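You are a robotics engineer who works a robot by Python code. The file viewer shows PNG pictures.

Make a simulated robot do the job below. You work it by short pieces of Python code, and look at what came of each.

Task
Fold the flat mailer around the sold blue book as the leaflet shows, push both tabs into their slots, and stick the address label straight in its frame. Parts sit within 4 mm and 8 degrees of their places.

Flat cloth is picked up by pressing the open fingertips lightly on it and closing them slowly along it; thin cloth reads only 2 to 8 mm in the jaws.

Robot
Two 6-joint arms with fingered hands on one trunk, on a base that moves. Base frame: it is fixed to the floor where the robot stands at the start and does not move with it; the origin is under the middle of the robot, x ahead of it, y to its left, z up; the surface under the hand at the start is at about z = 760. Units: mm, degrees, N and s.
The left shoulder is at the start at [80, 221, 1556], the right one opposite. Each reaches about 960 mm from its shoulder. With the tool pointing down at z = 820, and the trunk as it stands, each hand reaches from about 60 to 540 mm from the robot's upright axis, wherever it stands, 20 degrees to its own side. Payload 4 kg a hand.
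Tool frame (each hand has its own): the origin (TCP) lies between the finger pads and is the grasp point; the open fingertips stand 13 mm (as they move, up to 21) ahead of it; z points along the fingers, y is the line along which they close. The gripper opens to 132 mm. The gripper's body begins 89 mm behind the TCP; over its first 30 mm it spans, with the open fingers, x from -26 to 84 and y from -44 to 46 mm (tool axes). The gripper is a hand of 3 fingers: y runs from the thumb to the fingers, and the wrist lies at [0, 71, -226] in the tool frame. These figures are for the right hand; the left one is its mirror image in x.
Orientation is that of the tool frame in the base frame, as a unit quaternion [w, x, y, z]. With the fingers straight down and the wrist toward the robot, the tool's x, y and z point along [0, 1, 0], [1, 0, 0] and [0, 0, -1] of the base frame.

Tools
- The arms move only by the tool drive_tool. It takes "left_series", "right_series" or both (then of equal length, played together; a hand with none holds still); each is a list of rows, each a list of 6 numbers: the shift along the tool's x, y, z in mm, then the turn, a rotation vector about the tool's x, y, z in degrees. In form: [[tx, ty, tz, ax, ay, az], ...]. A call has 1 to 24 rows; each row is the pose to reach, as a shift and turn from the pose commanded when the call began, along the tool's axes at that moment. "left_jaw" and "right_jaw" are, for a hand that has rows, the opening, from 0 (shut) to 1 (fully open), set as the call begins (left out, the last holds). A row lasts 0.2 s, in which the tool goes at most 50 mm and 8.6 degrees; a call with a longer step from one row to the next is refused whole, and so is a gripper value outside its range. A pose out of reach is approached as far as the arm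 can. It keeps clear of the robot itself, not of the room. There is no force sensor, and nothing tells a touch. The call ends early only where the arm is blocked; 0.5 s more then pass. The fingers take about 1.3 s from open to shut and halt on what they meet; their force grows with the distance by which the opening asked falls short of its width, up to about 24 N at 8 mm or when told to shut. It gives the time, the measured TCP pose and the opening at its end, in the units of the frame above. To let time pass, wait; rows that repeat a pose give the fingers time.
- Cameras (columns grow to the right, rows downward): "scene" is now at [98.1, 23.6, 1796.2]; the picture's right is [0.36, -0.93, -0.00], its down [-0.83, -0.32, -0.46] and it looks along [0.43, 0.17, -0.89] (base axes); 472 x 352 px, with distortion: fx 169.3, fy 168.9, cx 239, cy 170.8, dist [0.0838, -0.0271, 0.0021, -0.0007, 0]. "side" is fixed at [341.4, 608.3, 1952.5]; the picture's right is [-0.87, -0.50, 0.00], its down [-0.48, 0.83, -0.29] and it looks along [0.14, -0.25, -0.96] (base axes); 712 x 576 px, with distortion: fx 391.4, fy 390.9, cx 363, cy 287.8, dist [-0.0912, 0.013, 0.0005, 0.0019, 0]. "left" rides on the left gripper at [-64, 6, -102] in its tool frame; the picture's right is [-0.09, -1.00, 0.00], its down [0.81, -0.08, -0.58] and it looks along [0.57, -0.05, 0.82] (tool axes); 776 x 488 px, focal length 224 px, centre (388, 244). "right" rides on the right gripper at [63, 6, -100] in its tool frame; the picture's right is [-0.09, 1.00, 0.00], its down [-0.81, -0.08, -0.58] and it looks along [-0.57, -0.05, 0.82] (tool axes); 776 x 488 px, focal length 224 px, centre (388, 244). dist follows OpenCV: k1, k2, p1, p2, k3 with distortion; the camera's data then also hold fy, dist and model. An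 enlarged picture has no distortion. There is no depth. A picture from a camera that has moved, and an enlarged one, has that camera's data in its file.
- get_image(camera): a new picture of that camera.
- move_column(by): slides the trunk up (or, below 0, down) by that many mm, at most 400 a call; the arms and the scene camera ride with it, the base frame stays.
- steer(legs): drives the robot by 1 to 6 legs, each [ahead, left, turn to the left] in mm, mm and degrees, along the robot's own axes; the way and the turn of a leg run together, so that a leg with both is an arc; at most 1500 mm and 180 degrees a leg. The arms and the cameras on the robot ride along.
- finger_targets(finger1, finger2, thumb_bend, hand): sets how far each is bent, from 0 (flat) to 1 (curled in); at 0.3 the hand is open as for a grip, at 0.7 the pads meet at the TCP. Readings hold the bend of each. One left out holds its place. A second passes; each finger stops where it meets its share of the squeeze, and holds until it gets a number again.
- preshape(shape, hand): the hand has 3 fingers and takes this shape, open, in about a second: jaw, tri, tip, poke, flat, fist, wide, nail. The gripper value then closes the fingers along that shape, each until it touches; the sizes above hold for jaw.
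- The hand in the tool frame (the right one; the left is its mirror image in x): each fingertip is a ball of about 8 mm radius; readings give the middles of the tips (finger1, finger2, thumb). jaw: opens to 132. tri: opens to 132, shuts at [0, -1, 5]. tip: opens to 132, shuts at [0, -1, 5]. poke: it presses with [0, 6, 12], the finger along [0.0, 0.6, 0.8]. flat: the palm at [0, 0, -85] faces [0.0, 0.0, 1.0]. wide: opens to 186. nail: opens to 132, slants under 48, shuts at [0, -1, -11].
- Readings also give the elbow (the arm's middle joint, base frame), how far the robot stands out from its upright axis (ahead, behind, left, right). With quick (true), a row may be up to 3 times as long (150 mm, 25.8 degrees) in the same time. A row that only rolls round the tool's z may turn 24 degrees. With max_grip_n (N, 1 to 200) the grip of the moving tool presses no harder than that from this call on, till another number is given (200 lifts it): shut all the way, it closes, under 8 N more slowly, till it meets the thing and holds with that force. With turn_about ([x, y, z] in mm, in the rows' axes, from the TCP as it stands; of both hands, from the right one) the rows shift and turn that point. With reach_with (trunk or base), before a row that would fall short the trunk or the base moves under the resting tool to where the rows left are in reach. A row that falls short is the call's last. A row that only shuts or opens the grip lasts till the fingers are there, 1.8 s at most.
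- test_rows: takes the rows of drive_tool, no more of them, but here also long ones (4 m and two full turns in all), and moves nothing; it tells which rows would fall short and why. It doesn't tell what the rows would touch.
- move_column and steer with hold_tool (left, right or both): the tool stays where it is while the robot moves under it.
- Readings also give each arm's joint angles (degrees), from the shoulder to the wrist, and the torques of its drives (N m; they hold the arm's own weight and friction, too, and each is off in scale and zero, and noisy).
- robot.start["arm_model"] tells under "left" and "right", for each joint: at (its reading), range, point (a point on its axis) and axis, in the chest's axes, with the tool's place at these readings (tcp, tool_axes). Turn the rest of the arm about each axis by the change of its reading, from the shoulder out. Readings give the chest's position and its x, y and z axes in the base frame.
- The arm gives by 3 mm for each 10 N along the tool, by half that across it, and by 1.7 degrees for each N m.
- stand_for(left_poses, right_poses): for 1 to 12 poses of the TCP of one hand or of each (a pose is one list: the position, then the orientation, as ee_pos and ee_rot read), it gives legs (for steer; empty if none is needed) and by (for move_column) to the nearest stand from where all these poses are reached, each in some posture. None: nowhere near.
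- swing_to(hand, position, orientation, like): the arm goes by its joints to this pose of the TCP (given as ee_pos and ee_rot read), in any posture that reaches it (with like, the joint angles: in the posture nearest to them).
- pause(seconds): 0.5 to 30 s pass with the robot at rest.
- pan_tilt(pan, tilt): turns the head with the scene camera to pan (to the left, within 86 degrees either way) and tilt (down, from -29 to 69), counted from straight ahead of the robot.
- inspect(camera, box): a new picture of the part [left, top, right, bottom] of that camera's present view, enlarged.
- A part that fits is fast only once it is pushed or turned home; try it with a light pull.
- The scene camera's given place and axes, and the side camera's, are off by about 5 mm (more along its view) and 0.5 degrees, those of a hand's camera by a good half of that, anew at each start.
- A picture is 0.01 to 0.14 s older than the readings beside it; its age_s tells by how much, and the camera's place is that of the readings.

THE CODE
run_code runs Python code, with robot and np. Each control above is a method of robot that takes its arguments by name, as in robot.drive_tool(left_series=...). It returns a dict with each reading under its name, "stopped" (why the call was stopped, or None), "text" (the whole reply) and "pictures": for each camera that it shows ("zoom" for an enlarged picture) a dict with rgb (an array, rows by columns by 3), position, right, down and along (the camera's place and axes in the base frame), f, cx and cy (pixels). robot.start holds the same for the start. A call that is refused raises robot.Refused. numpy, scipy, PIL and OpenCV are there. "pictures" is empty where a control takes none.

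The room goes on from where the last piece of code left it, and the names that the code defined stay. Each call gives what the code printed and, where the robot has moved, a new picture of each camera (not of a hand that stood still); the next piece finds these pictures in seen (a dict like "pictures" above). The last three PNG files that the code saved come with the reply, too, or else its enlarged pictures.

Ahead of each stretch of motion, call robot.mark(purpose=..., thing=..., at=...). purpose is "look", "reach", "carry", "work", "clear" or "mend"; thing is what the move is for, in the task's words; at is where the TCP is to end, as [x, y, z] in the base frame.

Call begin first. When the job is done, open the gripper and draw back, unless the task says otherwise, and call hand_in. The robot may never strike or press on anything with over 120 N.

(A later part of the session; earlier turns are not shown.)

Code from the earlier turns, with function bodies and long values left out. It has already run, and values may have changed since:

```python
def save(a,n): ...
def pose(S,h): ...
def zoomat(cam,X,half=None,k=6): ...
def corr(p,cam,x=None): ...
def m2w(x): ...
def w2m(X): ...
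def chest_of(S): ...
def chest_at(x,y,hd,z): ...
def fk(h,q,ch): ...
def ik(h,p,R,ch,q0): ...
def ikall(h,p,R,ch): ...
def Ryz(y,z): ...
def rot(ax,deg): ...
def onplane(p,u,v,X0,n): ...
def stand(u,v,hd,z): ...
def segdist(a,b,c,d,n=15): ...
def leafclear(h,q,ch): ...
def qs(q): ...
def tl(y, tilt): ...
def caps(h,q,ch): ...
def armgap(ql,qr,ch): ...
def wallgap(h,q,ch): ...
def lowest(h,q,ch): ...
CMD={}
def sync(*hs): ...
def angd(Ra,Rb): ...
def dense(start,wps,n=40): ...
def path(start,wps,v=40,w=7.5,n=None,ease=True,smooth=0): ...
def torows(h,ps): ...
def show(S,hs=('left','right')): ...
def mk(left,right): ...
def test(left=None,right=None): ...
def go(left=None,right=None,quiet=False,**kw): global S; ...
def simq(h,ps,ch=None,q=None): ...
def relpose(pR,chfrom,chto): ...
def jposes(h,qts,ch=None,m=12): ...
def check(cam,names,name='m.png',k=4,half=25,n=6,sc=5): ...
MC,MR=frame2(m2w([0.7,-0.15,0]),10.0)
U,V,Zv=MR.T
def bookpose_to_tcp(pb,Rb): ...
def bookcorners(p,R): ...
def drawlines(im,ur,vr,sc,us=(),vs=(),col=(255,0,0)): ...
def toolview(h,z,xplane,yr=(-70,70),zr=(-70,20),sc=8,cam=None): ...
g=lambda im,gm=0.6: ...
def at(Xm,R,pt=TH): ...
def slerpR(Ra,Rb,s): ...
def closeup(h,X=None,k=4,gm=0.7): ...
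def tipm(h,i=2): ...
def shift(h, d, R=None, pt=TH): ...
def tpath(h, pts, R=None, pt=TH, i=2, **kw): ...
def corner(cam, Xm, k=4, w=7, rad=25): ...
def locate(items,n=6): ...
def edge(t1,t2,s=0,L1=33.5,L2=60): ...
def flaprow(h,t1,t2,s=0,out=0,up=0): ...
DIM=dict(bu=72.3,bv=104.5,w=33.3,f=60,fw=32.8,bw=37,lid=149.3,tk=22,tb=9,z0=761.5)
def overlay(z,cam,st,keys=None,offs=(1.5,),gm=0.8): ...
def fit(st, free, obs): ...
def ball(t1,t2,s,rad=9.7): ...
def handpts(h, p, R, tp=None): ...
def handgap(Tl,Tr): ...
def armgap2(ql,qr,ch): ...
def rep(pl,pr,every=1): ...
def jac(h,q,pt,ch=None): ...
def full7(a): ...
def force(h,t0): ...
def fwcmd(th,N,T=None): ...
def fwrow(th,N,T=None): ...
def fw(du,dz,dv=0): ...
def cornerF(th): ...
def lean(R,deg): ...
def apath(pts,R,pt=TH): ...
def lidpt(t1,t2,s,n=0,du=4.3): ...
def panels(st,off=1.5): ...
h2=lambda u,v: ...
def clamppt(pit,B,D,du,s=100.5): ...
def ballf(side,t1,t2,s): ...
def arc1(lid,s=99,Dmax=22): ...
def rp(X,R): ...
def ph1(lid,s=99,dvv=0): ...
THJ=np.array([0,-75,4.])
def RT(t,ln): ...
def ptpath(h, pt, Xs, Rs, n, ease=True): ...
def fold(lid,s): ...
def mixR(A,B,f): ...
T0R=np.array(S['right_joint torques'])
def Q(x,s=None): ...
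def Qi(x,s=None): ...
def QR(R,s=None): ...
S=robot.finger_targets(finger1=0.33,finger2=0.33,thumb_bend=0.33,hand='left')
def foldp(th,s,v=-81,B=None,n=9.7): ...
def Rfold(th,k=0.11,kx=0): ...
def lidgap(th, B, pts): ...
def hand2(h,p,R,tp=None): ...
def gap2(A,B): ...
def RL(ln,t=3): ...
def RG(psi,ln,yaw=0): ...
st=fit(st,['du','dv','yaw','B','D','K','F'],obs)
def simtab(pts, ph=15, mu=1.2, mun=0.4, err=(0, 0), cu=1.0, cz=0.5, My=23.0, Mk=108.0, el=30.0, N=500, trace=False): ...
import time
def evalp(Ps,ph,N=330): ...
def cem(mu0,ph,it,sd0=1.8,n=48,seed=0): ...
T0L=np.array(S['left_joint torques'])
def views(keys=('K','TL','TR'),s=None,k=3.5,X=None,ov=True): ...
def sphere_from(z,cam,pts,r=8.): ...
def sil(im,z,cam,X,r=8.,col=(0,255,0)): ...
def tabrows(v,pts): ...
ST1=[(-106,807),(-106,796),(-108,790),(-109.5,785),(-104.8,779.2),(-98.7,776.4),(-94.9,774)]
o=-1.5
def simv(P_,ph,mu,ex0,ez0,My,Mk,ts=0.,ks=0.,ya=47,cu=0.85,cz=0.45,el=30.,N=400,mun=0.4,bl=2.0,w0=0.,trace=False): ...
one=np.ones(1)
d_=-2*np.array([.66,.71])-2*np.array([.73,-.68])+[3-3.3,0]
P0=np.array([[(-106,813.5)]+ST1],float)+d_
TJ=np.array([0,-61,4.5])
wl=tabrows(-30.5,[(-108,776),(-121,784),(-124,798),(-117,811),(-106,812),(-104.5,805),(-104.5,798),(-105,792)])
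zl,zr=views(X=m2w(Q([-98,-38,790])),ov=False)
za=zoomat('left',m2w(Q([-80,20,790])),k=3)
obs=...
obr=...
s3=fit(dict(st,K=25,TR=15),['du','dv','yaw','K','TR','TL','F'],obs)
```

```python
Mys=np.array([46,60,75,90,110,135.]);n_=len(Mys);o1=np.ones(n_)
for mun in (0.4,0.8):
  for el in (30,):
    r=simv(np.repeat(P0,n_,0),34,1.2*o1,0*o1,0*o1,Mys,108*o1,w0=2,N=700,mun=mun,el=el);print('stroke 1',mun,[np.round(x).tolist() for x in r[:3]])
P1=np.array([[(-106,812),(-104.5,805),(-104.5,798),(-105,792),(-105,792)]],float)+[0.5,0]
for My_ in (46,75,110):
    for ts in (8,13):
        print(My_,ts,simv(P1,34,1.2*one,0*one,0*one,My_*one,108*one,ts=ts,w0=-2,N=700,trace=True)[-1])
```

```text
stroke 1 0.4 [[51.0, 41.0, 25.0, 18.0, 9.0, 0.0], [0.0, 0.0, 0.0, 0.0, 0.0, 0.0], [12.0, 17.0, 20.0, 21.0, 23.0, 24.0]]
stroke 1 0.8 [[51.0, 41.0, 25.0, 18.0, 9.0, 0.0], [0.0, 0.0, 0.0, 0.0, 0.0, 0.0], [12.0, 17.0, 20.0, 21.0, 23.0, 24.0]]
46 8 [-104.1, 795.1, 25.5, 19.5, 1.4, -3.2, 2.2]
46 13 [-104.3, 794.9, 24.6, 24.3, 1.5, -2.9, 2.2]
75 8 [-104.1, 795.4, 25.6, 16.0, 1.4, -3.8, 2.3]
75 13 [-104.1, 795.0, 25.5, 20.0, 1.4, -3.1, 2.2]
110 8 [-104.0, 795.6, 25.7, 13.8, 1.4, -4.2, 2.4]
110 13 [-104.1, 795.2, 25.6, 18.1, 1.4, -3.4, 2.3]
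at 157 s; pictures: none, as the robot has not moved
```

```python
cases=np.array([(m,a,b,My_,Mk_) for m,My_,Mk_ in ((0.9,85,108),(1.5,110,108),(0.9,110,130),(1.5,85,130)) for a,b in ((-1,-.8),(1,-.8),(-1,.8),(1,.8))])
def evalp(Ps,N=300,ts=11):
    n=len(Ps);P_=np.repeat(Ps,len(cases),0);cs=np.tile(cases,(n,1))
    return [x.reshape(n,-1) for x in simv(P_,34,cs[:,0],cs[:,1],cs[:,2],cs[:,3],cs[:,4],ts=ts,ks=2,w0=2,N=N)]
def cem(mu0,it,sd0=2,n=40,seed=0,fix=2,tgt=104):
    rng=np.random.default_rng(seed);m=np.array(mu0,float);sd=np.full(m.shape,sd0);sd[:fix]=0
    for _ in range(it):
        Ps=m+sd*rng.standard_normal((n,)+m.shape);Ps[0]=m
        t0,k0,f,_,_=evalp(Ps);cost=((t0-tgt)**2).mean(1)**.5+.5*np.abs(t0-tgt).max(1)+np.abs(k0).mean(1)+2*np.maximum(f.max(1)-22,0)
        b=np.argsort(cost)[:7];m=Ps[b].mean(0);sd=.6*sd+.4*(Ps[b].std(0)+.4);sd[:fix]=0
        print(round(cost[0],1),round(cost[b[0]],1),np.round(t0[b[0]]).astype(int),round(f[b[0]].max()))
    return m
t_=time.time()
m0=[(-104,808),(-104,792),(-103,784),(-99,777),(-93,774),(-87,774),(-84,779),(-83,786)]
m2=cem(m0,14);print(np.round(m2,1).tolist(),time.time()-t_)
for r in simv(m2[None],34,1.2*one,0*one,0*one,95*one,115*one,ts=11,ks=2,w0=2,N=700,trace=True): print(r)
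```

```text
177.3 165.6 [11 11 11 11 11 11 11 11 11 11 11 11 11 11 11 11] 34
169.5 157.0 [52 17 25 11 11 11 11 11 20 11 12 11 11 11 11 11] 32
163.9 141.5 [69 79 63 64 28 11 26 11 53 43 34 24 40 20 35 21] 34
153.4 122.4 [47 76 57 81 38 20 33 20 49 42 40 30 47 33 41 30] 29
131.4 103.0 [84 91 66 68 45 34 39 29 58 54 43 34 53 42 47 37] 26
109.6 100.3 [ 85  97 111 106  45  35  41  30  38  93  44  33  53  43  49  38] 26
104.4 85.0 [83 87 88 91 55 45 52 41 68 77 76 80 83 61 62 49] 28
99.7 88.0 [84 93 59 58 52 41 45 37 58 46 46 38 66 49 59 46] 23
91.0 77.8 [88 92 94 97 55 47 52 44 75 82 94 92 91 95 63 52] 28
83.2 69.1 [ 91 100  95  99  79  85  75  52  75  85  82  89  92  95  96  99] 32
78.1 63.1 [108 109  98 103  81  86  86  91  45  90  86  91  96  98  98 102] 28
68.9 48.2 [ 93  96  97 100  85  87  80  67  78  87  89  91  94  97  92  97] 27
59.1 35.6 [107 108 103 106  87  90  91  93  88 103  92  95  99 103 103 106] 30
51.1 29.3 [104 104 107 108  92  94  90  90  92  96  97 100 104 104 108 109] 28
[[-104.0, 808.0], [-104.0, 792.0], [-120.2, 790.5], [-97.6, 783.0], [-88.3, 780.1], [-82.5, 771.3], [-79.0, 777.3], [-77.2, 788.5]] 21.33381986618042
[-103.3, 796.6, 24.8, 16.0, 1.2, -6.1, 2.5]
[-117.1, 792.2, 9.1, 11.0, -1.9, -0.2, 2.2]
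[-111.2, 779.8, 22.4, 26.7, 12.8, 0.6, -4.0]
[-103.0, 775.3, 26.0, 77.6, 13.5, 2.9, -4.7]
[-93.8, 770.4, 26.5, 90.9, 10.6, -3.5, -3.4]
[-93.0, 771.5, 25.7, 99.2, 12.7, 5.1, -4.8]
[-93.7, 780.6, 2.5, 134.0, 14.9, 8.4, -5.7]
at 157 s; pictures: none, as the robot has not moved
```

```python
t_=time.time()
m0=[(-122,791),(-122,791),(-112,792),(-102,792),(-94,790),(-90,788),(-86,788),(-84,790)]
for r in simv(np.array(m0,float)[None],34,1.2*one,0*one,0*one,95*one,115*one,ts=11,ks=2,w0=2,N=700,trace=True): print(r)
print([np.round(x).astype(int).tolist() for x in evalp(np.array(m0,float)[None])[:3]])
m3=cem(m0,14,sd0=1.8,fix=1);print(np.round(m3,1).tolist(),time.time()-t_)
for r in simv(m3[None],34,1.2*one,0*one,0*one,95*one,115*one,ts=11,ks=2,w0=2,N=700,trace=True): print(r)
```

```text
[-120.6, 792.5, 2.0, 11.0, 0.0, 0.0, 2.0]
[-115.5, 791.9, 3.4, 13.0, 4.0, 0.0, -0.2]
[-114.5, 788.7, 8.3, 16.1, 11.6, 1.0, -3.9]
[-112.9, 784.4, 14.2, 25.8, 17.8, 3.6, -5.5]
[-110.5, 780.4, 20.3, 36.2, 19.1, 6.6, -6.3]
[-101.5, 780.5, 14.9, 109.1, 13.8, 7.6, -5.6]
[-100.1, 783.3, 8.5, 130.3, 14.5, 6.0, -5.5]
[[[101, 103, 97, 103, 11, 12, 11, 71, 11, 34, 11, 78, 102, 104, 98, 104]], [[2, 2, 2, 2, 2, 2, 2, 2, 2, 2, 2, 2, 2, 2, 2, 2]], [[21, 21, 20, 21, 25, 27, 25, 25, 25, 26, 25, 25, 20, 20, 20, 20]]]
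113.5 32.2 [100 101  96 103  85  95  78  89  86  95  79  90 101 102  96 103] 24
35.7 27.5 [105 105 102 109  90  99  85  98  91 100  86  99 106 106 103 110] 26
29.9 18.6 [107 108 106 111  98 102  92 103  99 103  93 104 108 108 106 112] 25
19.5 12.9 [106 106 109 108 102 101  97 102 103 102  98 103 107 106 109 109] 24
13.1 12.7 [104 103 106 105  99  99 101 100 100 100 101 101 105 104 106 106] 25
12.1 11.0 [103 103 106 105  99  99  97 101 100 100  97 101 104 104 107 106] 23
10.0 10.0 [106 106 108 108 101 102 101 103 102 103 102 104 107 107 109 109] 23
9.9 8.1 [106 107 108 108 102 103 103 104 103 104 104 105 107 107 109 109] 22
7.2 7.2 [106 106 108 108 101 102 102 103 102 103 103 104 106 107 109 108] 22
7.1 7.1 [106 106 108 108 102 102 103 103 103 103 104 104 107 107 109 109] 22
7.0 7.0 [105 104 106 106 101 101 100 102 101 102 100 102 105 105 107 107] 22
7.2 6.3 [104 104 105 105 100 101 101 101 101 102 101 102 104 104 106 106] 22
7.2 6.8 [103 104 105 105  99 101 100 101 100 101 101 102 104 105 106 106] 22
6.1 6.1 [104 105 106 106 100 101 102 102 101 102 102 103 105 106 107 107] 22
[[-122.0, 791.0], [-122.6, 787.5], [-109.4, 791.6], [-106.1, 790.3], [-91.3, 787.0], [-87.0, 782.1], [-80.9, 782.1], [-81.5, 792.7]] 19.620441913604736
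[-121.2, 789.1, 2.0, 11.0, -0.1, -0.4, 2.0]
[-114.8, 790.0, 2.8, 14.7, 5.0, 0.8, -1.8]
[-114.1, 787.8, 6.2, 17.4, 6.9, 0.6, -3.1]
[-111.0, 781.1, 15.4, 29.4, 18.6, 3.9, -5.6]
[-106.0, 774.6, 25.7, 51.0, 17.3, 6.6, -6.2]
[-96.5, 775.8, 25.7, 115.6, 14.2, 5.4, -5.2]
[-98.6, 784.6, 2.0, 139.7, 15.4, 8.3, -5.9]
at 157 s; pictures: none, as the robot has not moved
```

```python
st.update(du=s3['du'],dv=30.0,yaw=7.0)
wl=tabrows(-35,[(-110,798),(-119,796),(-123,790),(-121,788.5),(-115,790.3),(-109.4,791.6),(-104,790),(-97,788.3),(-91.3,787),(-88.5,783.5)])
wr=[shift('right',[0,0,-d]) for d in (1,2.2,3.5)]
robot.mark(purpose='work',thing='tabs of the mailer',at=[float(x) for x in wl[-1][0]])
go(wl,wr)
print(Qi(tipm('left')),force('left',T0L),Qi(tipm('right')),force('right',T0R))
zl,zr=views(X=m2w(Q([-98,-38,787])),ov=False)
za=zoomat('left',m2w(Q([-80,20,790])),k=3);save(g(za['rgb'],.55),'b.png')
```

```text
left m [-98.8 -24.  829.1] err [-10.7   1.5  -0.3] ang 1.7 w 102.1 q [-56, -34, 120, -10, -92, 53] tips [[-12.2, 58.1, 5.1], [11.6, 57.9, 4.1], [0.5, -66.4, 1.1]]
right m [-59.5 -36.2 881.7] err [ 2.   0.4 12.2] ang 1.5 w 130.0 q [-27, -13, 101, 33, -77, -76] tips [[11.8, 73.8, 4.6], [-12.3, 73.8, 4.6], [0.6, -72.7, 5.0]]
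t 159.9 stopped None chest [160.4, 146.9, 1431.4] base [163.6, 149.8, 9.8]
[-103.9  -30.3  782.7] [23.   0.3 -2.7] [-20.9 -78.6 810.3] [ -6.6  -3.6 -30.1]
at 161 s; pictures: scene, right, left, side, a.png, b.png
```

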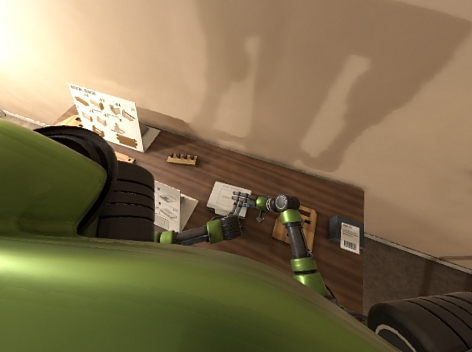

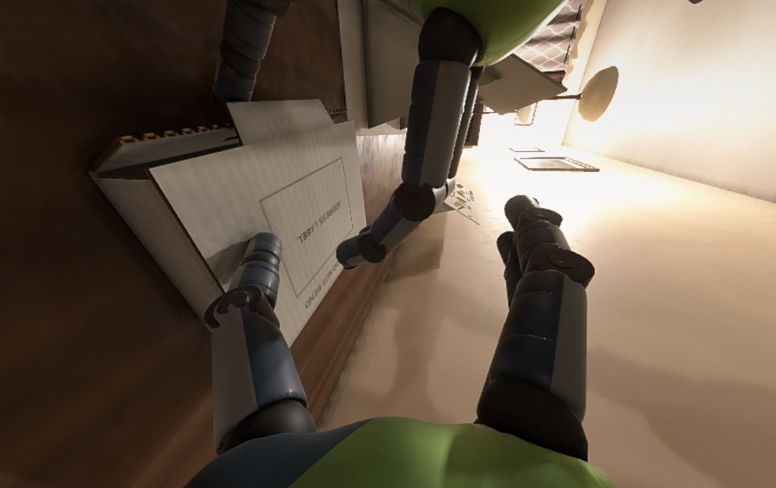

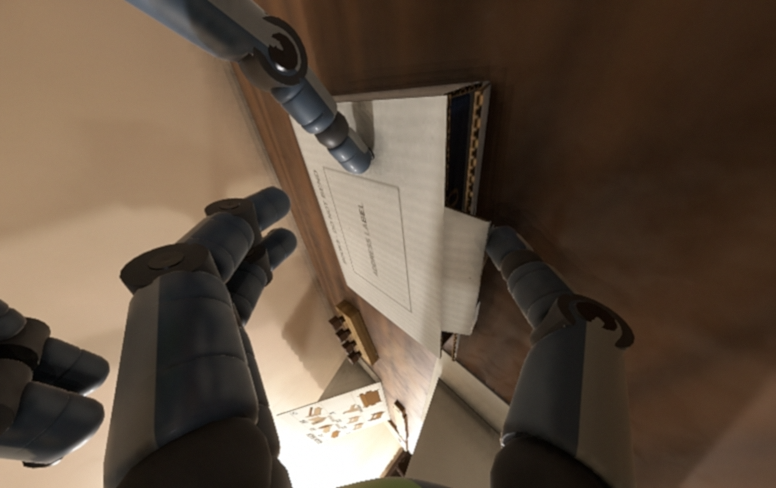

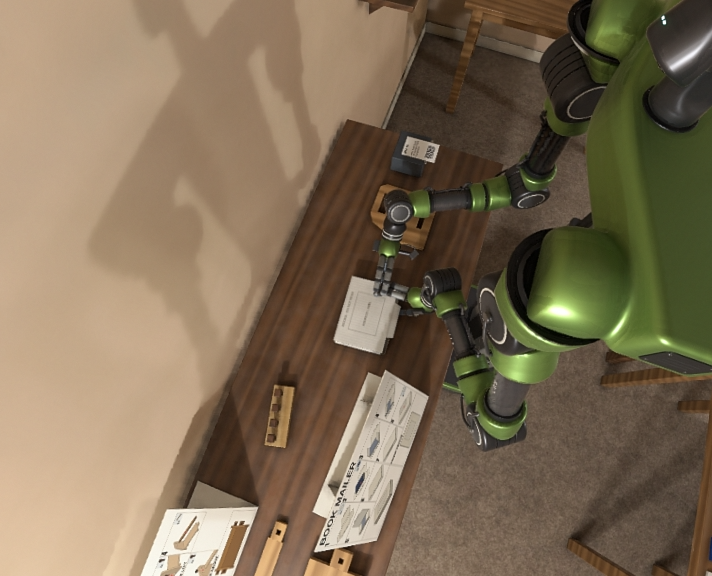

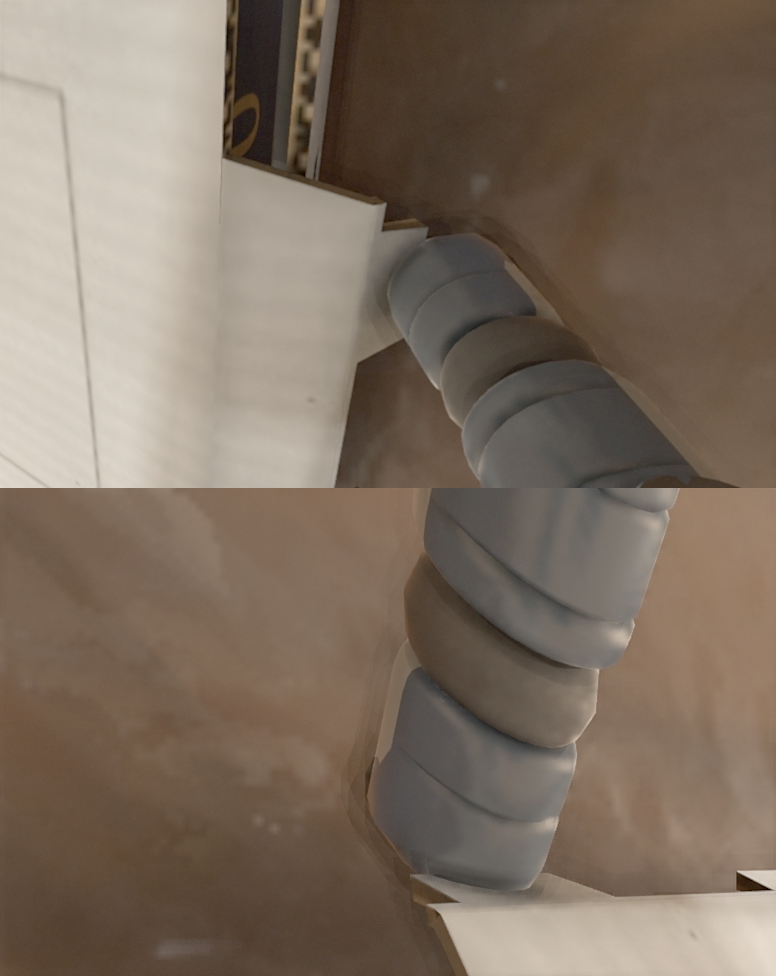

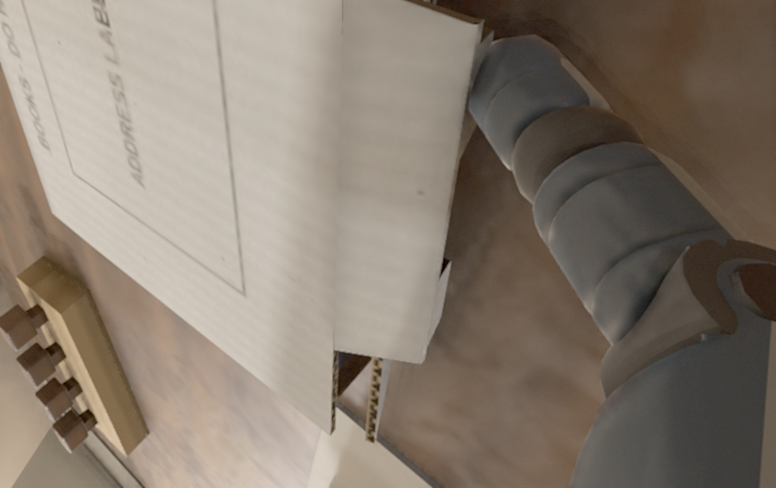

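```python
zl=zoomat('left',m2w(Q([-90,-30,790])),k=3.2);za=zoomat('left',m2w(Q([-75,30,790])),k=3.2)
zr=zoomat('right',m2w(Q([-70,-55,790])),k=2.4);zs=zoomat('side',m2w([-45,30,800]),k=6)
save(np.vstack([g(zl['rgb'],.55),g(za['rgb'],.55)]),'a.png');save(g(zr['rgb'],.55),'b.png');save(overlay(zs,'side',st,keys=['D','F'],offs=(-1.5,)),'c.png')
def hp(z,h):
    # hand pose from a picture of its camera, by the mount as it stood in the last readings
    return z['position']
print(Qi(w2m(zl['position'])),Qi(w2m(pose(S,'left')[0]+pose(S,'left')[1]@[-64,6,-102])))
```

```text
[-136.7 -111.7  890.7] [-138.7 -111.1  893.5]
at 162 s; pictures: a.png, b.png, c.png
```

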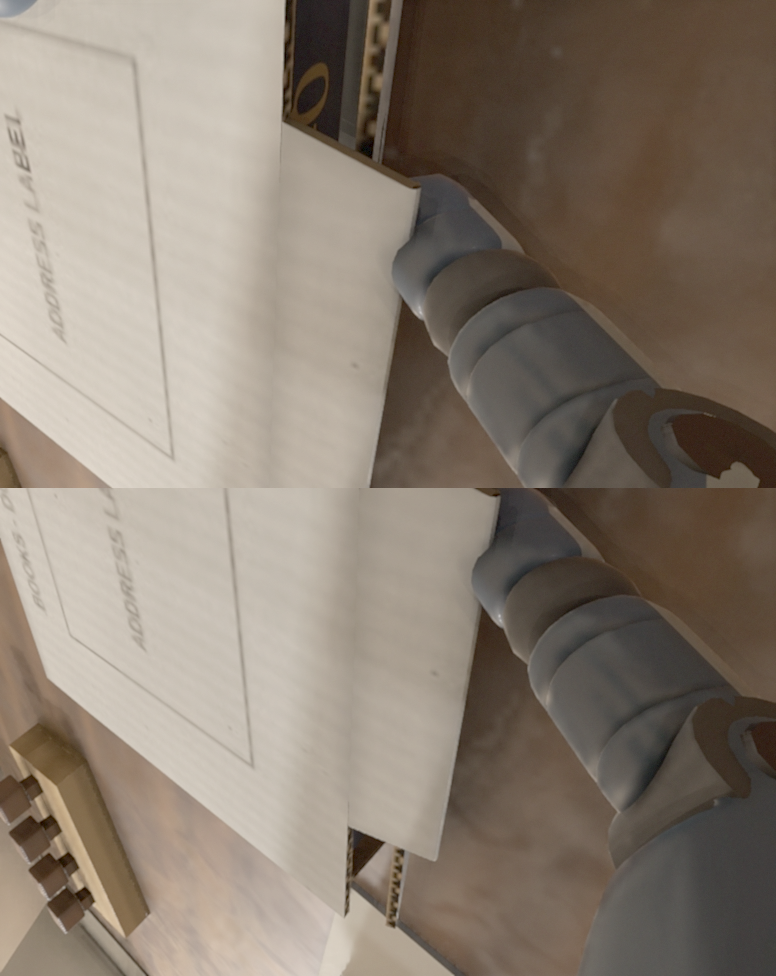

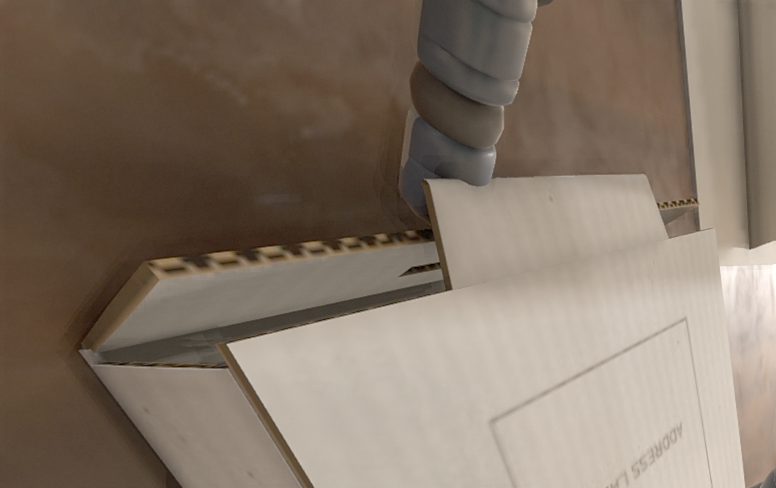

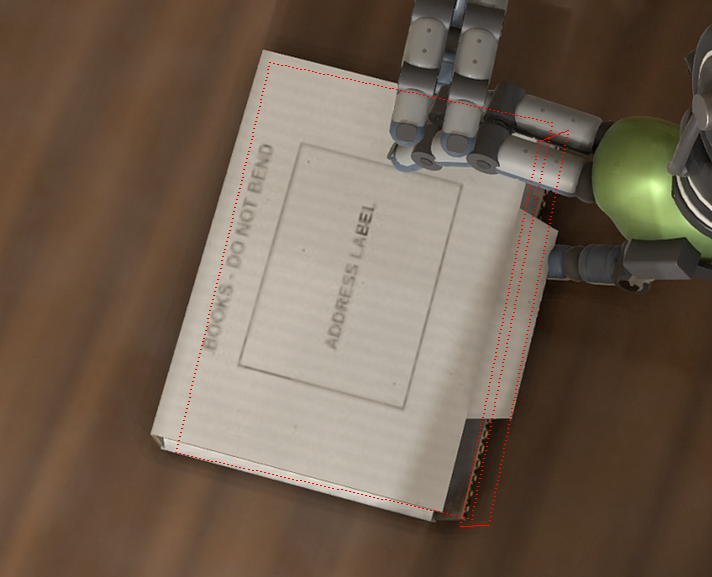

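```python
obs=[(zl,'left','K',0,o,283,121),(zl,'left','K',1,o,416,189),(za,'left','K',2,o,435,860-488),(za,'left','K',3,o,349,829-488),(za,'left','D',2,o,346,917-488),(za,'left','D',3,o,48,679-488),(za,'left','F',2,o,396,928-488),
(zr,'right','D',1,o,226,344),(zr,'right','D',2,o,715,229),(zr,'right','K',0,o,452,290),(zr,'right','K',1,o,428,180),(zr,'right','K',2,o,645,175),(zr,'right','F',1,o,146,261),(zr,'right','F',0,o,80,349),
(zs,'side','D',0,o,264,50),(zs,'side','D',2,o,443,512),(zs,'side','D',3,o,152,433),(zs,'side','K',1,o,558,230),(zs,'side','K',2,o,511,417),(zs,'side','B',3,o,163,448)]
st=fit(dict(st,K=10,TR=120,TL=120),['du','dv','yaw','B','D','K','F'],obs)
pn=panels(st,0);print('K',np.round(Qi(pn['K']),1).tolist())
c1,d1,s1=sphere_from(zr,'right',[(400,175),(402,195),(412,212),(424,221)])
p,R=pose(S,'left')
# hand pose now, from the camera's place and axes
def handnow(z,h):
    p,R=pose(S,h);sx=1 if h=='right' else -1
    B0=np.array([[-.09,sx*1.,0],[-sx*.81,-.08,-.58],[-sx*.57,-.05,.82]]).T
    Bn=np.stack([z['right'],z['down'],z['along']],1);U_,_,Vt=np.linalg.svd(Bn@B0.T);Rn=U_@Vt
    return z['position']-Rn@np.array([63,6,-100] if h=='right' else [-64,6,-102]),Rn
pn_,Rn=handnow(zl,'left');print('tcp',Qi(w2m(pn_)),angd(Rn,R),'cmd',Qi(w2m(CMD['left'][0])))
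for y in (-66.4,-63):
    X=pn_+Rn@[0,y,2.5];print(y,Qi(w2m(X)))
im=g(zl['rgb'],.55).copy();sil(im,zl,'left',pn_+Rn@[0,-64,3]);im2=g(zr['rgb'],.55).copy();sil(im2,zr,'right',pn_+Rn@[0,-64,3]);save(np.vstack([im,im2]),'a.png')
```

```text
{'du': -38.9, 'dv': 28.3, 'yaw': 4.9, 'B': 85.2, 'D': 95.0, 'K': 6.3, 'F': 68.1} res mm [-1.3 -1.2 -0.9 -1.4 -0.4 -1.3 -0.7 -2.2 -0.6 -1.  -0.7 -1.3 -0.1 -1.9  0.5 -0.5  0.5 -3.   0.8 -1.2  0.  -1.5  0.6 -2.6 -0.5 -0.3 -0.2 -2.1 -1.8  0.2  0.1
  0.3 -0.6  1.4 -0.3  0.1  0.5  1.  -1.7  0.3]
K [[-73.9, -56.0, 797.9], [-95.7, -50.0, 795.4], [-95.7, 50.0, 795.4], [-73.9, 56.0, 797.9]]
tcp [-61.  -47.8 827.3] 0.7919540660346616 cmd [-53.6 -49.4 829.4]
-66.4 [-104.4  -33.   779.2]
-63 [-102.1  -33.7  781.6]
at 162 s; pictures: a.png
```

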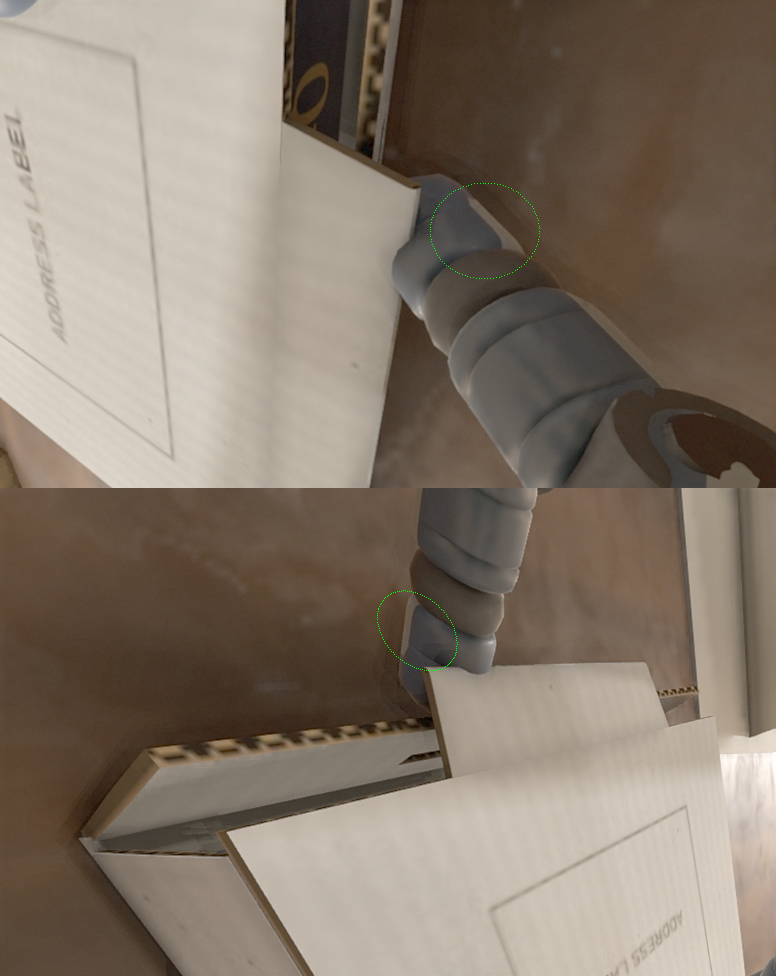

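```python
def pshift(h,d,R=None,pt=TJ): return shift(h,rot([0,0,1],st['yaw'])@np.asarray(d,float),R,pt)
wl=[pshift('left',d) for d in ([-5,0,-1.5],[-14,0,-3],[-26,2,-3],[-38,8,-1],[-44,14,0])]
wr=[shift('right',[0,0,d]) for d in (0,1,3,5,5.5)]
robot.mark(purpose='clear',thing='tabs of the mailer',at=[float(x) for x in wl[-1][0]])
go(wl,wr)
print(Qi(tipm('left')),force('left',T0L),Qi(tipm('right')),force('right',T0R))
zl=zoomat('left',m2w(Q([-90,-30,790])),k=3.6);za=zoomat('left',m2w(Q([-85,40,790])),k=3.6)
zr=zoomat('right',m2w(Q([-70,-55,790])),k=2.4);zs=zoomat('side',m2w([-45,30,800]),k=6)
save(np.vstack([g(zl['rgb'],.5),g(za['rgb'],.5)]),'a.png');save(g(zr['rgb'],.55),'b.png');save(overlay(zs,'side',st,keys=['D','F','K'],offs=(-1.5,)),'c.png')
```

```text
left m [-134.6  -13.6  830.3] err [-1.5  1.7  0.9] ang 0.1 w 100.2 q [-70, -38, 121, -10, -90, 67] tips [[-12.2, 58.1, 5.1], [11.6, 57.9, 4.1], [-0.2, -58.8, 3.6]]
right m [-57.5 -34.  884.6] err [4.  2.5 9.6] ang 1.1 w 131.4 q [-27, -13, 102, 34, -77, -76] tips [[11.8, 73.8, 4.6], [-12.3, 73.8, 4.6], [0.6, -76.8, 2.9]]
t 163.8 stopped None chest [163.5, 149.1, 1432.1] base [163.7, 149.8, 9.8]
[-135.7  -20.7  786.1] [ 0.3  0.4 -1.7] [-22.4 -77.4 809.6] [ -4.9  -7.5 -23.9]
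at 164 s; pictures: scene, left, side, a.png, b.png, c.png
```

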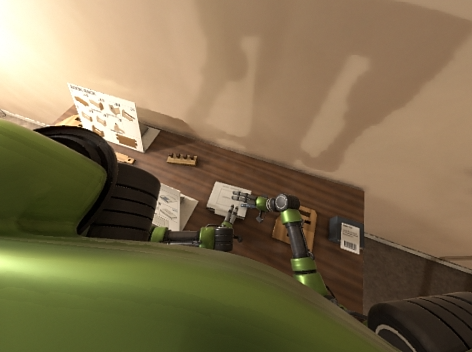

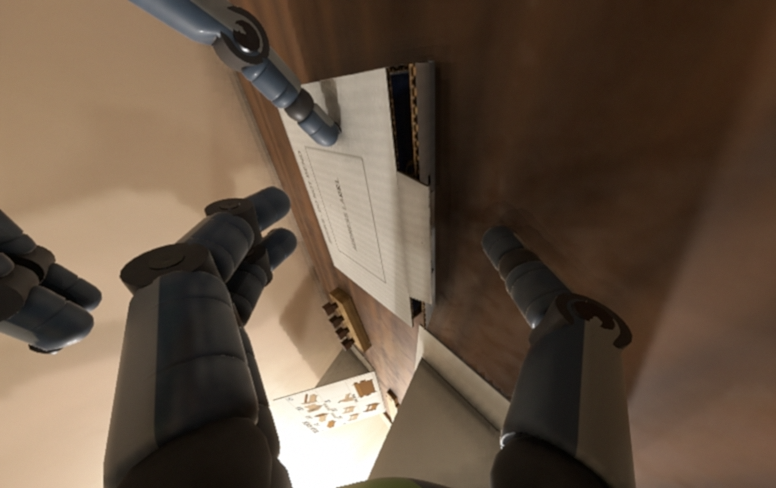

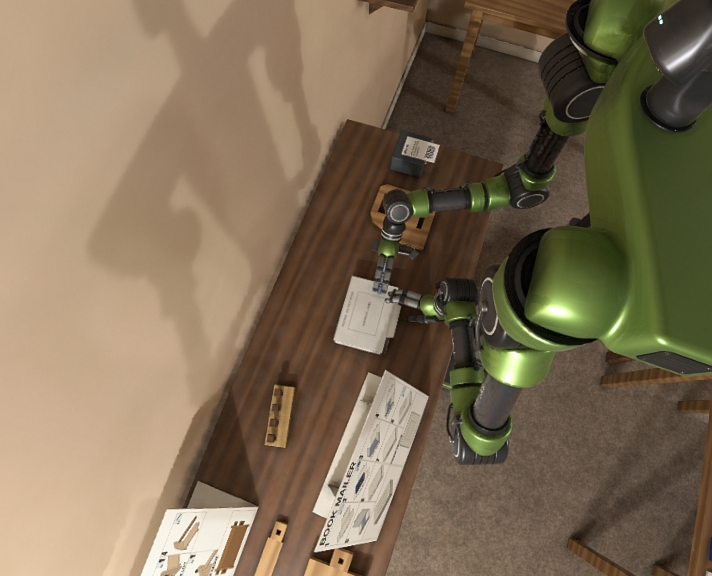

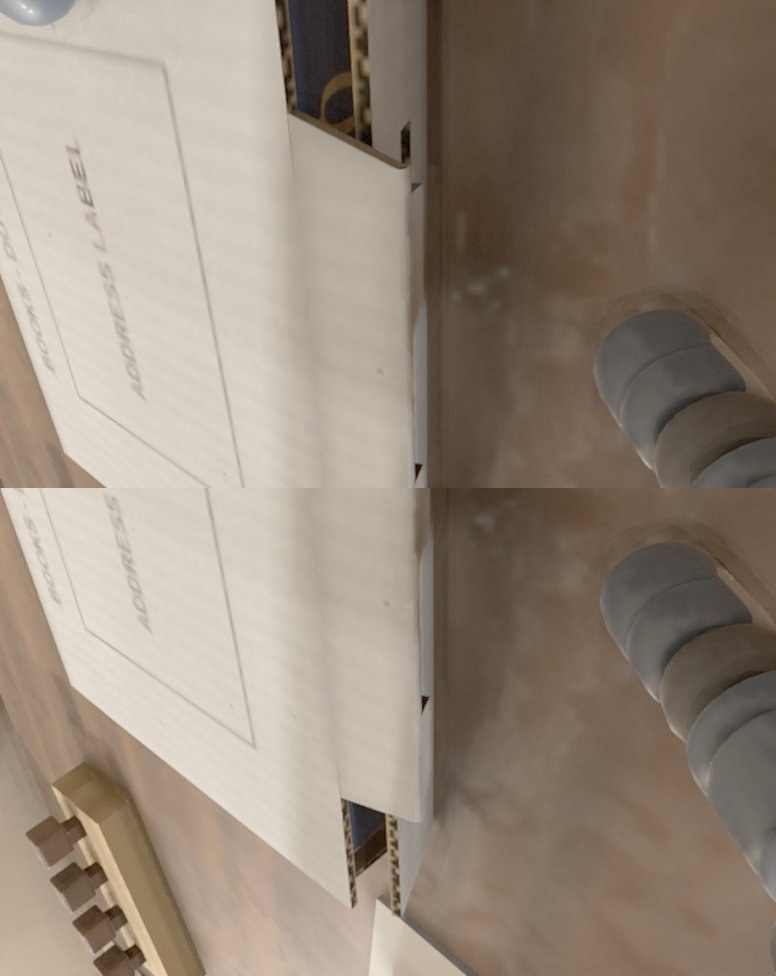

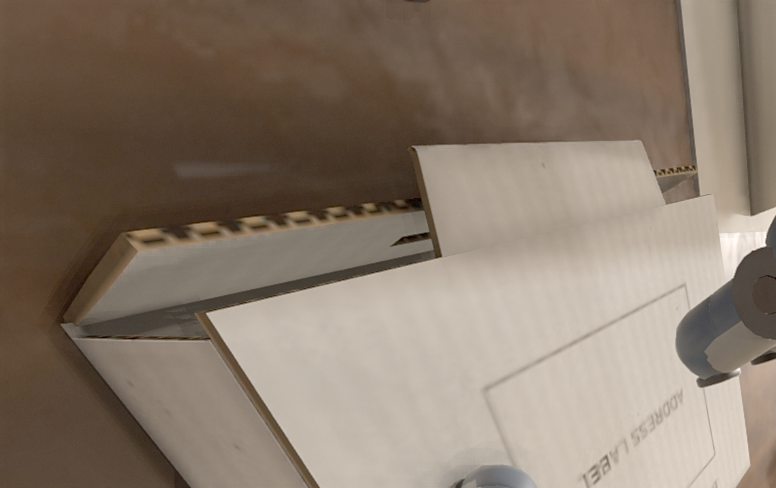

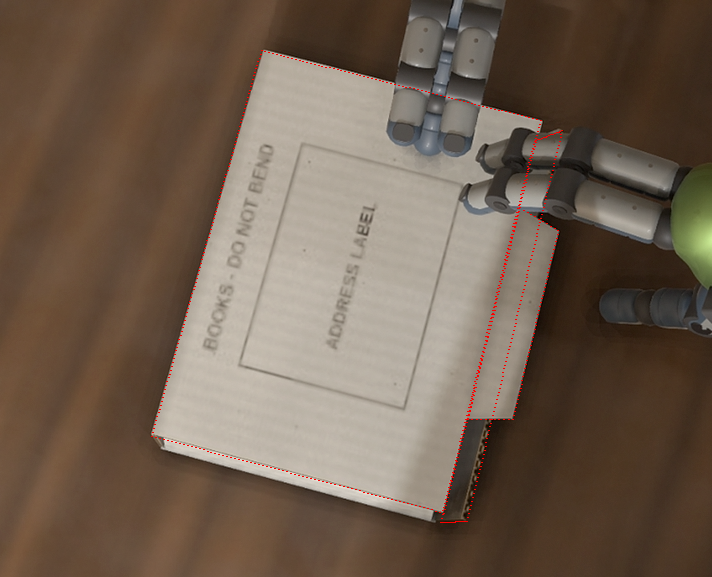

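```python
obl=[(zl,'left','K',0,o,289,114),(zl,'left','K',1,o,402,169),(zl,'left','TR',1,o,421,184),(za,'left','K',2,o,414,821-488),(za,'left','K',3,o,341,799-488),(za,'left','D',2,o,352,907-488),(za,'left','D',3,o,72,685-488),(za,'left','F',2,o,399,918-488),(za,'left','TL',1,o,430,697-488),(za,'left','TL',2,o,433,815-488)]
obr=[(zr,'right','D',1,o,204,312),(zr,'right','D',2,o,712,195),(zr,'right','K',0,o,441,257),(zr,'right','K',1,o,414,147),(zr,'right','K',2,o,640,142),(zr,'right','F',1,o,123,233),(zr,'right','F',0,o,62,321)]
obs_=[(zs,'side','D',0,o,264,50),(zs,'side','D',1,o,542,121),(zs,'side','D',2,o,443,512),(zs,'side','D',3,o,152,433),(zs,'side','K',1,o,558,230),(zs,'side','K',2,o,511,417),(zs,'side','B',3,o,163,448),(zs,'side','F',2,o,465,520)]
st=fit(st,['du','dv','yaw','B','D','K','F','TR','TL'],obl+obr+obs_)
sl=fit(st,['du','dv','K','TR','TL'],obl)
pn=panels(st,0)
for k in ('K','TR','F'): print(k,np.round(Qi(pn[k]),1).tolist())
save(np.vstack([overlay(zl,'left',sl,keys=['K','TR','TL','F','SR','SL'],offs=(-1.5,),gm=.5),overlay(za,'left',sl,keys=['K','TR','TL','F','SR','SL'],offs=(-1.5,),gm=.5)]),'a.png')
```

```text
{'du': -39.7, 'dv': 27.9, 'yaw': 4.5, 'B': 84.9, 'D': 95.4, 'K': -1.3, 'F': 69.6, 'TR': 118.9, 'TL': 99.6} res mm [-0.  -1.  -1.2  0.2 -0.   0.3 -0.5  1.2  0.2 -1.5  0.4 -0.2 -0.6 -0.8  1.  -1.4  2.5  2.1  1.9 -8.4  0.4  0.6  0.9 -1.   0.8  0.3  2.4 -0.4  3.2 -1.2 -0.1
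  0.9 -0.8 -1.4 -0.3 -0.1  0.2  0.1  0.2  0.5 -0.3  0.8  0.8 -0.   1.   0.9 -1.3 -0.4  0.1  0.5]
{'du': -40.1, 'dv': 28.5, 'K': -4.7, 'TR': 119.2, 'TL': 104.3} res mm [ 0.2 -0.4 -1.9  1.3 -0.2  1.3 -1.2  2.4  0.4 -1.   0.7  0.3 -0.3 -0.3  1.3 -0.9  1.8  3.2  1.2 -7.2]
K [[-73.7, -56.0, 797.7], [-95.7, -50.0, 798.1], [-95.7, 50.0, 798.1], [-73.7, 56.0, 797.7]]
TR [[-95.7, -45.0, 798.1], [-91.5, -43.0, 790.2], [-91.5, -21.0, 790.2], [-95.7, -19.0, 798.1]]
F [[-72.3, -104.0, 761.5], [-83.7, -104.0, 792.2], [-83.7, 104.0, 792.2], [-72.3, 104.0, 761.5]]
at 164 s; pictures: a.png
```

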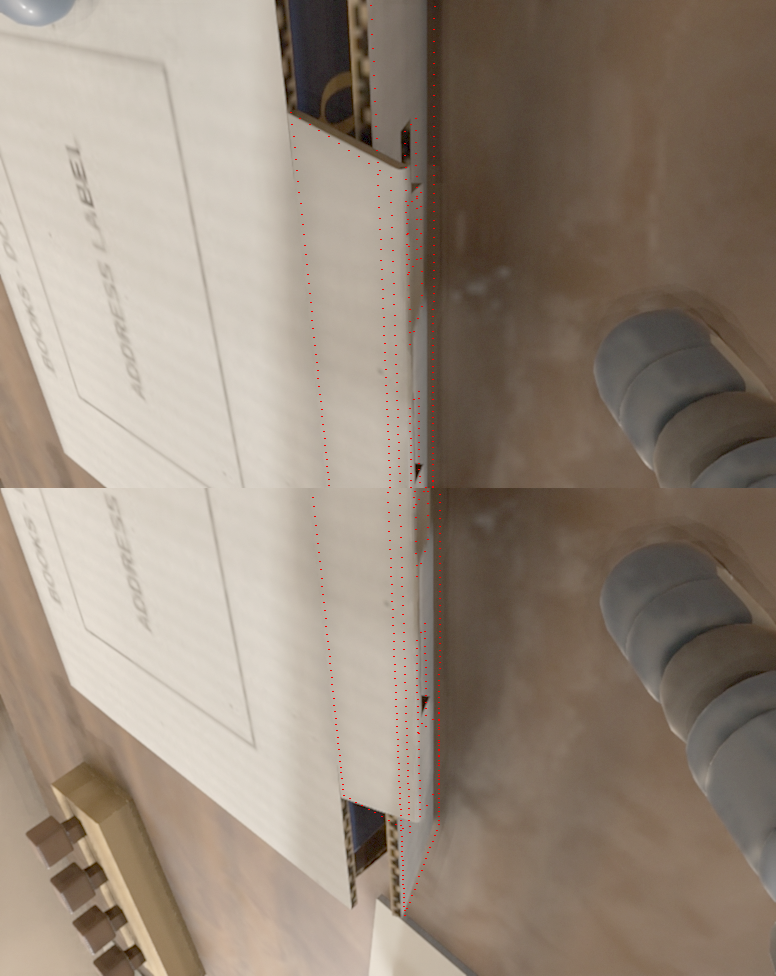

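```python
z1=zoomat('left',m2w(Q([-86,-48,794])),k=12);z2=zoomat('left',m2w(Q([-88,35,794])),k=12);z3=zoomat('right',m2w(Q([-86,-50,794])),k=9)
save(np.vstack([g(z1['rgb'],.45),g(z2['rgb'],.45)]),'a.png');save(g(z3['rgb'],.45),'b.png')
z4=zoomat('scene',m2w(Q([-86,0,794])),k=8);save(g(z4['rgb'],.6),'c.png')
print(Qi(w2m(corr(z1,'left')['position'])),Qi(w2m(corr(z3,'right')['position'])),Qi(w2m(z4['position'])),DIM)
```

```text
[-170.   -99.6  889.9] [ -91.4 -163.7  915.4] [-255.9 -126.3 1672.4] {'bu': 72.3, 'bv': 104.5, 'w': 33.3, 'f': 60, 'fw': 32.8, 'bw': 37, 'lid': 149.3, 'tk': 22, 'tb': 9, 'z0': 761.5}
at 164 s; pictures: a.png, b.png, c.png
```

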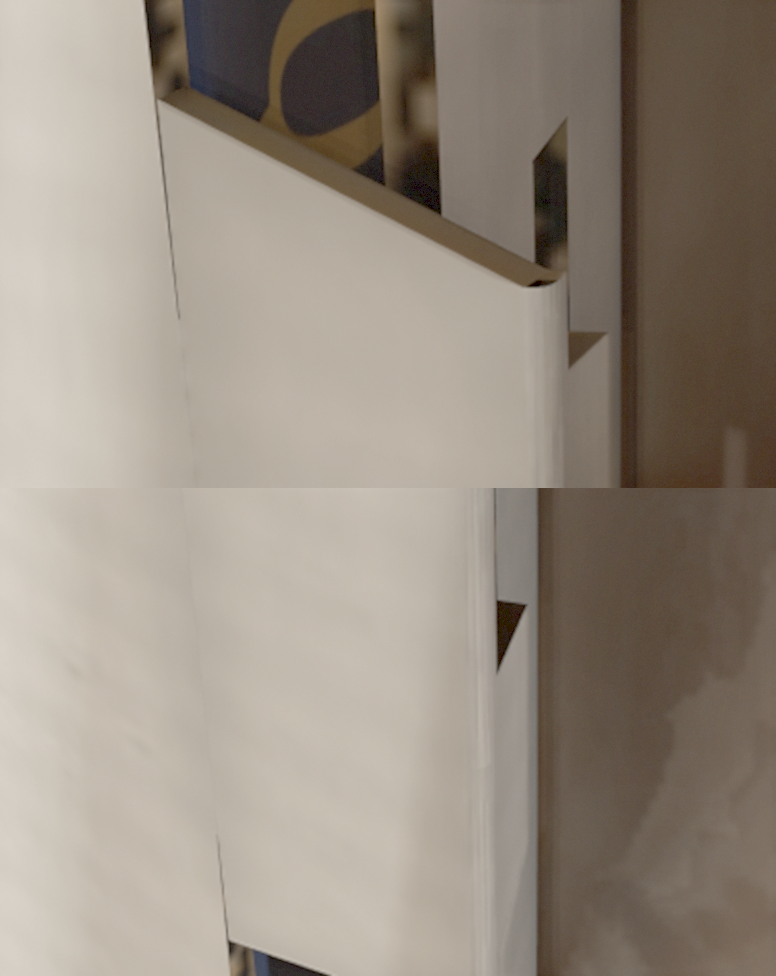

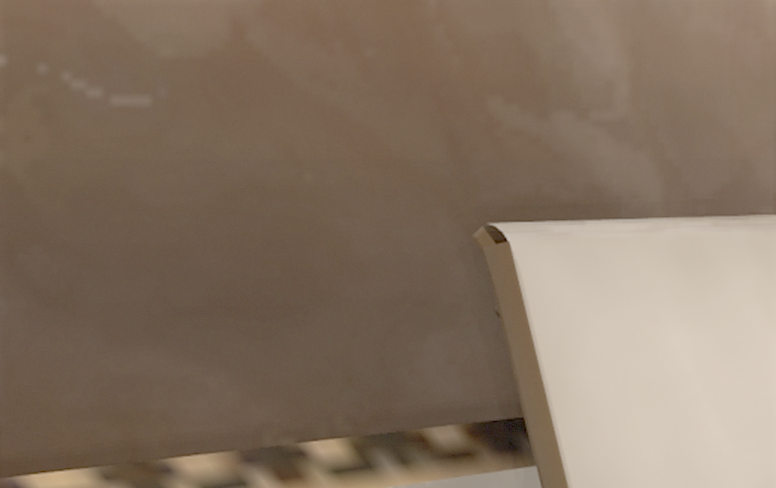

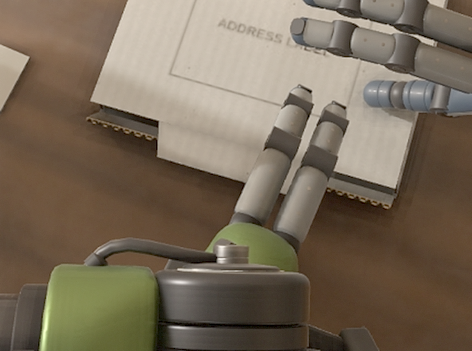

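```python
ob=[(z1,'left','K',0,o,160,100),(z1,'left','K',1,o,526,287),(z1,'left','TR',1,o,608,333),(z2,'left','TL',1,o,526,116),(z2,'left','K',3,o,229,453),(z1,'left','SR',3,o,568,118),(z1,'left','SR',2,o,533,161)]
s5=fit(dict(st,TL=115),['du','dv','yaw','B','D','K','TR','TL'],ob)
s6=fit(dict(st,TL=115,yaw=4.5),['du','dv','K','TR','TL'],ob[:5])
s7=fit(s5,['du','dv','K','TR'],[(z3,'right','K',1,o,509,242),(z3,'right','TR',1,o,496,313),(zr,'right','K',0,o,441,257),(zr,'right','D',1,o,204,312),(zr,'right','K',2,o,640,142)])
for s_ in (s5,s6):
    pn=panels(s_,0);print(np.round(Qi(pn['K'],s_),1).tolist(),np.round(Qi(pn['TR'],s_),1).tolist())
save(np.vstack([overlay(z1,'left',s5,keys=['K','TR','TL','F','SR','SL'],offs=(-1.5,),gm=.45),overlay(z2,'left',s5,keys=['K','TR','TL','F','SR','SL'],offs=(-1.5,),gm=.45)]),'a.png')
```

```text
{'du': -39.4, 'dv': 29.1, 'yaw': 4.8, 'B': 84.8, 'D': 95.3, 'K': 5.4, 'TR': 115.2, 'TL': 118.2} res mm [-0.4 -0.   0.3 -0.  -0.   0.1 -0.   0.2  0.2 -0.3  0.1 -0.  -0.1 -0. ]
{'du': -39.1, 'dv': 28.9, 'K': 4.8, 'TR': 116.3, 'TL': 117.7} res mm [-0.2  0.   0.4  0.1 -0.   0.2 -0.   0.1  0.  -0.7]
{'du': -39.6, 'dv': 27.7, 'K': 7.0, 'TR': 117.6} res mm [-0.8 -0.7  0.  -0.   0.7  0.6  0.3  1.4  0.3 -1.2]
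[[-73.6, -56.0, 798.1], [-95.5, -50.0, 796.0], [-95.5, 50.0, 796.0], [-73.6, 56.0, 798.1]] [[-95.5, -45.0, 796.0], [-91.0, -43.0, 788.2], [-91.0, -21.0, 788.2], [-95.5, -19.0, 796.0]]
[[-73.7, -56.0, 797.7], [-95.6, -50.0, 795.8], [-95.6, 50.0, 795.8], [-73.7, 56.0, 797.7]] [[-95.6, -45.0, 795.8], [-90.9, -43.0, 788.1], [-90.9, -21.0, 788.1], [-95.6, -19.0, 795.8]]
at 164 s; pictures: a.png
```

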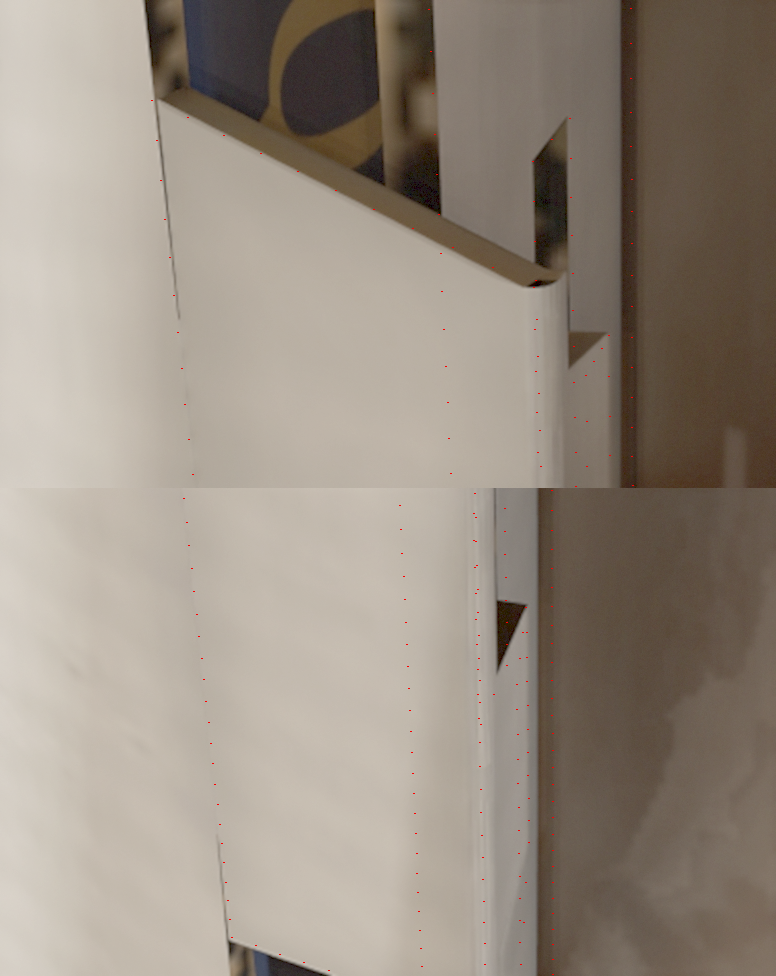

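```python
st.update(du=-39.5,dv=28.4,yaw=4.6,B=84.9,D=95.2,K=5,TR=116,TL=116,F=69)
def FM(w): return np.array([0,(w+17.5)/2-.5,4.8])
def TM(w): return np.array([0,-(w+17.5)/2-.5,4.2])
def tpw(w): return [FM(w)+[-12,0,0],FM(w)+[12,0,0],TM(w)]
RW=QR(rot(Zv,-25)@tl(V,76));print(np.round(MR.T@RW[:,2],2))
Wr=at(Q([-81.8,-80,785]),RW,THJ);Wr0=CMD['right']
for v_ in (5,20):
  for ln,F_ in ((5,(-48,807.3)),(20,(-49.3,807.3)),(38,(-55,807.3))):
    l=at(Q([F_[0],v_,F_[1]]),RG(90,ln),FM(29));H=hand2('left',*l,tp=tpw(29))
    print(v_,ln,np.round(Qi(w2m(l[0]+l[1]@TM(29))),1),round(gap2(H,hand2('right',*Wr))),round(gap2(H,hand2('right',*Wr0))),end=' ');rep([l],[Wr])
```

```text
[ 0.3  0.9 -0.2]
5 5 [-94.4   5.  803.8] -13 8 0 [-13, -25, 113, 11, -115, 21] 37 [-47, -29, 108, 19, -46, -32] 0 arms 156 hands -8 leaf 104 wall 308 370
5 20 [-93.2   5.  792. ] -5 34 0 [-16, -30, 118, 8, -107, 22] 0 [-47, -29, 108, 19, -46, -32] 0 arms 159 hands -13 leaf 112 wall 304 370
5 38 [-92.    5.  779.1] 27 63 0 [-30, -40, 119, 1, -81, 35] 0 [-47, -29, 108, 19, -46, -32] 0 arms 128 hands 21 leaf 126 wall 320 370
20 5 [-94.4  20.  803.8] -14 17 0 [-10, -26, 113, 9, -115, 17] 39 [-47, -29, 108, 19, -46, -32] 0 arms 163 hands 1 leaf 96 wall 310 370
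20 20 [-93.2  20.  792. ] 1 43 0 [-12, -31, 119, 6, -107, 18] 0 [-47, -29, 108, 19, -46, -32] 0 arms 168 hands -2 leaf 103 wall 305 370
20 38 [-92.   20.  779.1] 35 77 0 [-24, -41, 119, 1, -80, 28] 0 [-47, -29, 108, 19, -46, -32] 0 arms 139 hands 24 leaf 111 wall 321 370
at 164 s; pictures: none, as the robot has not moved
```

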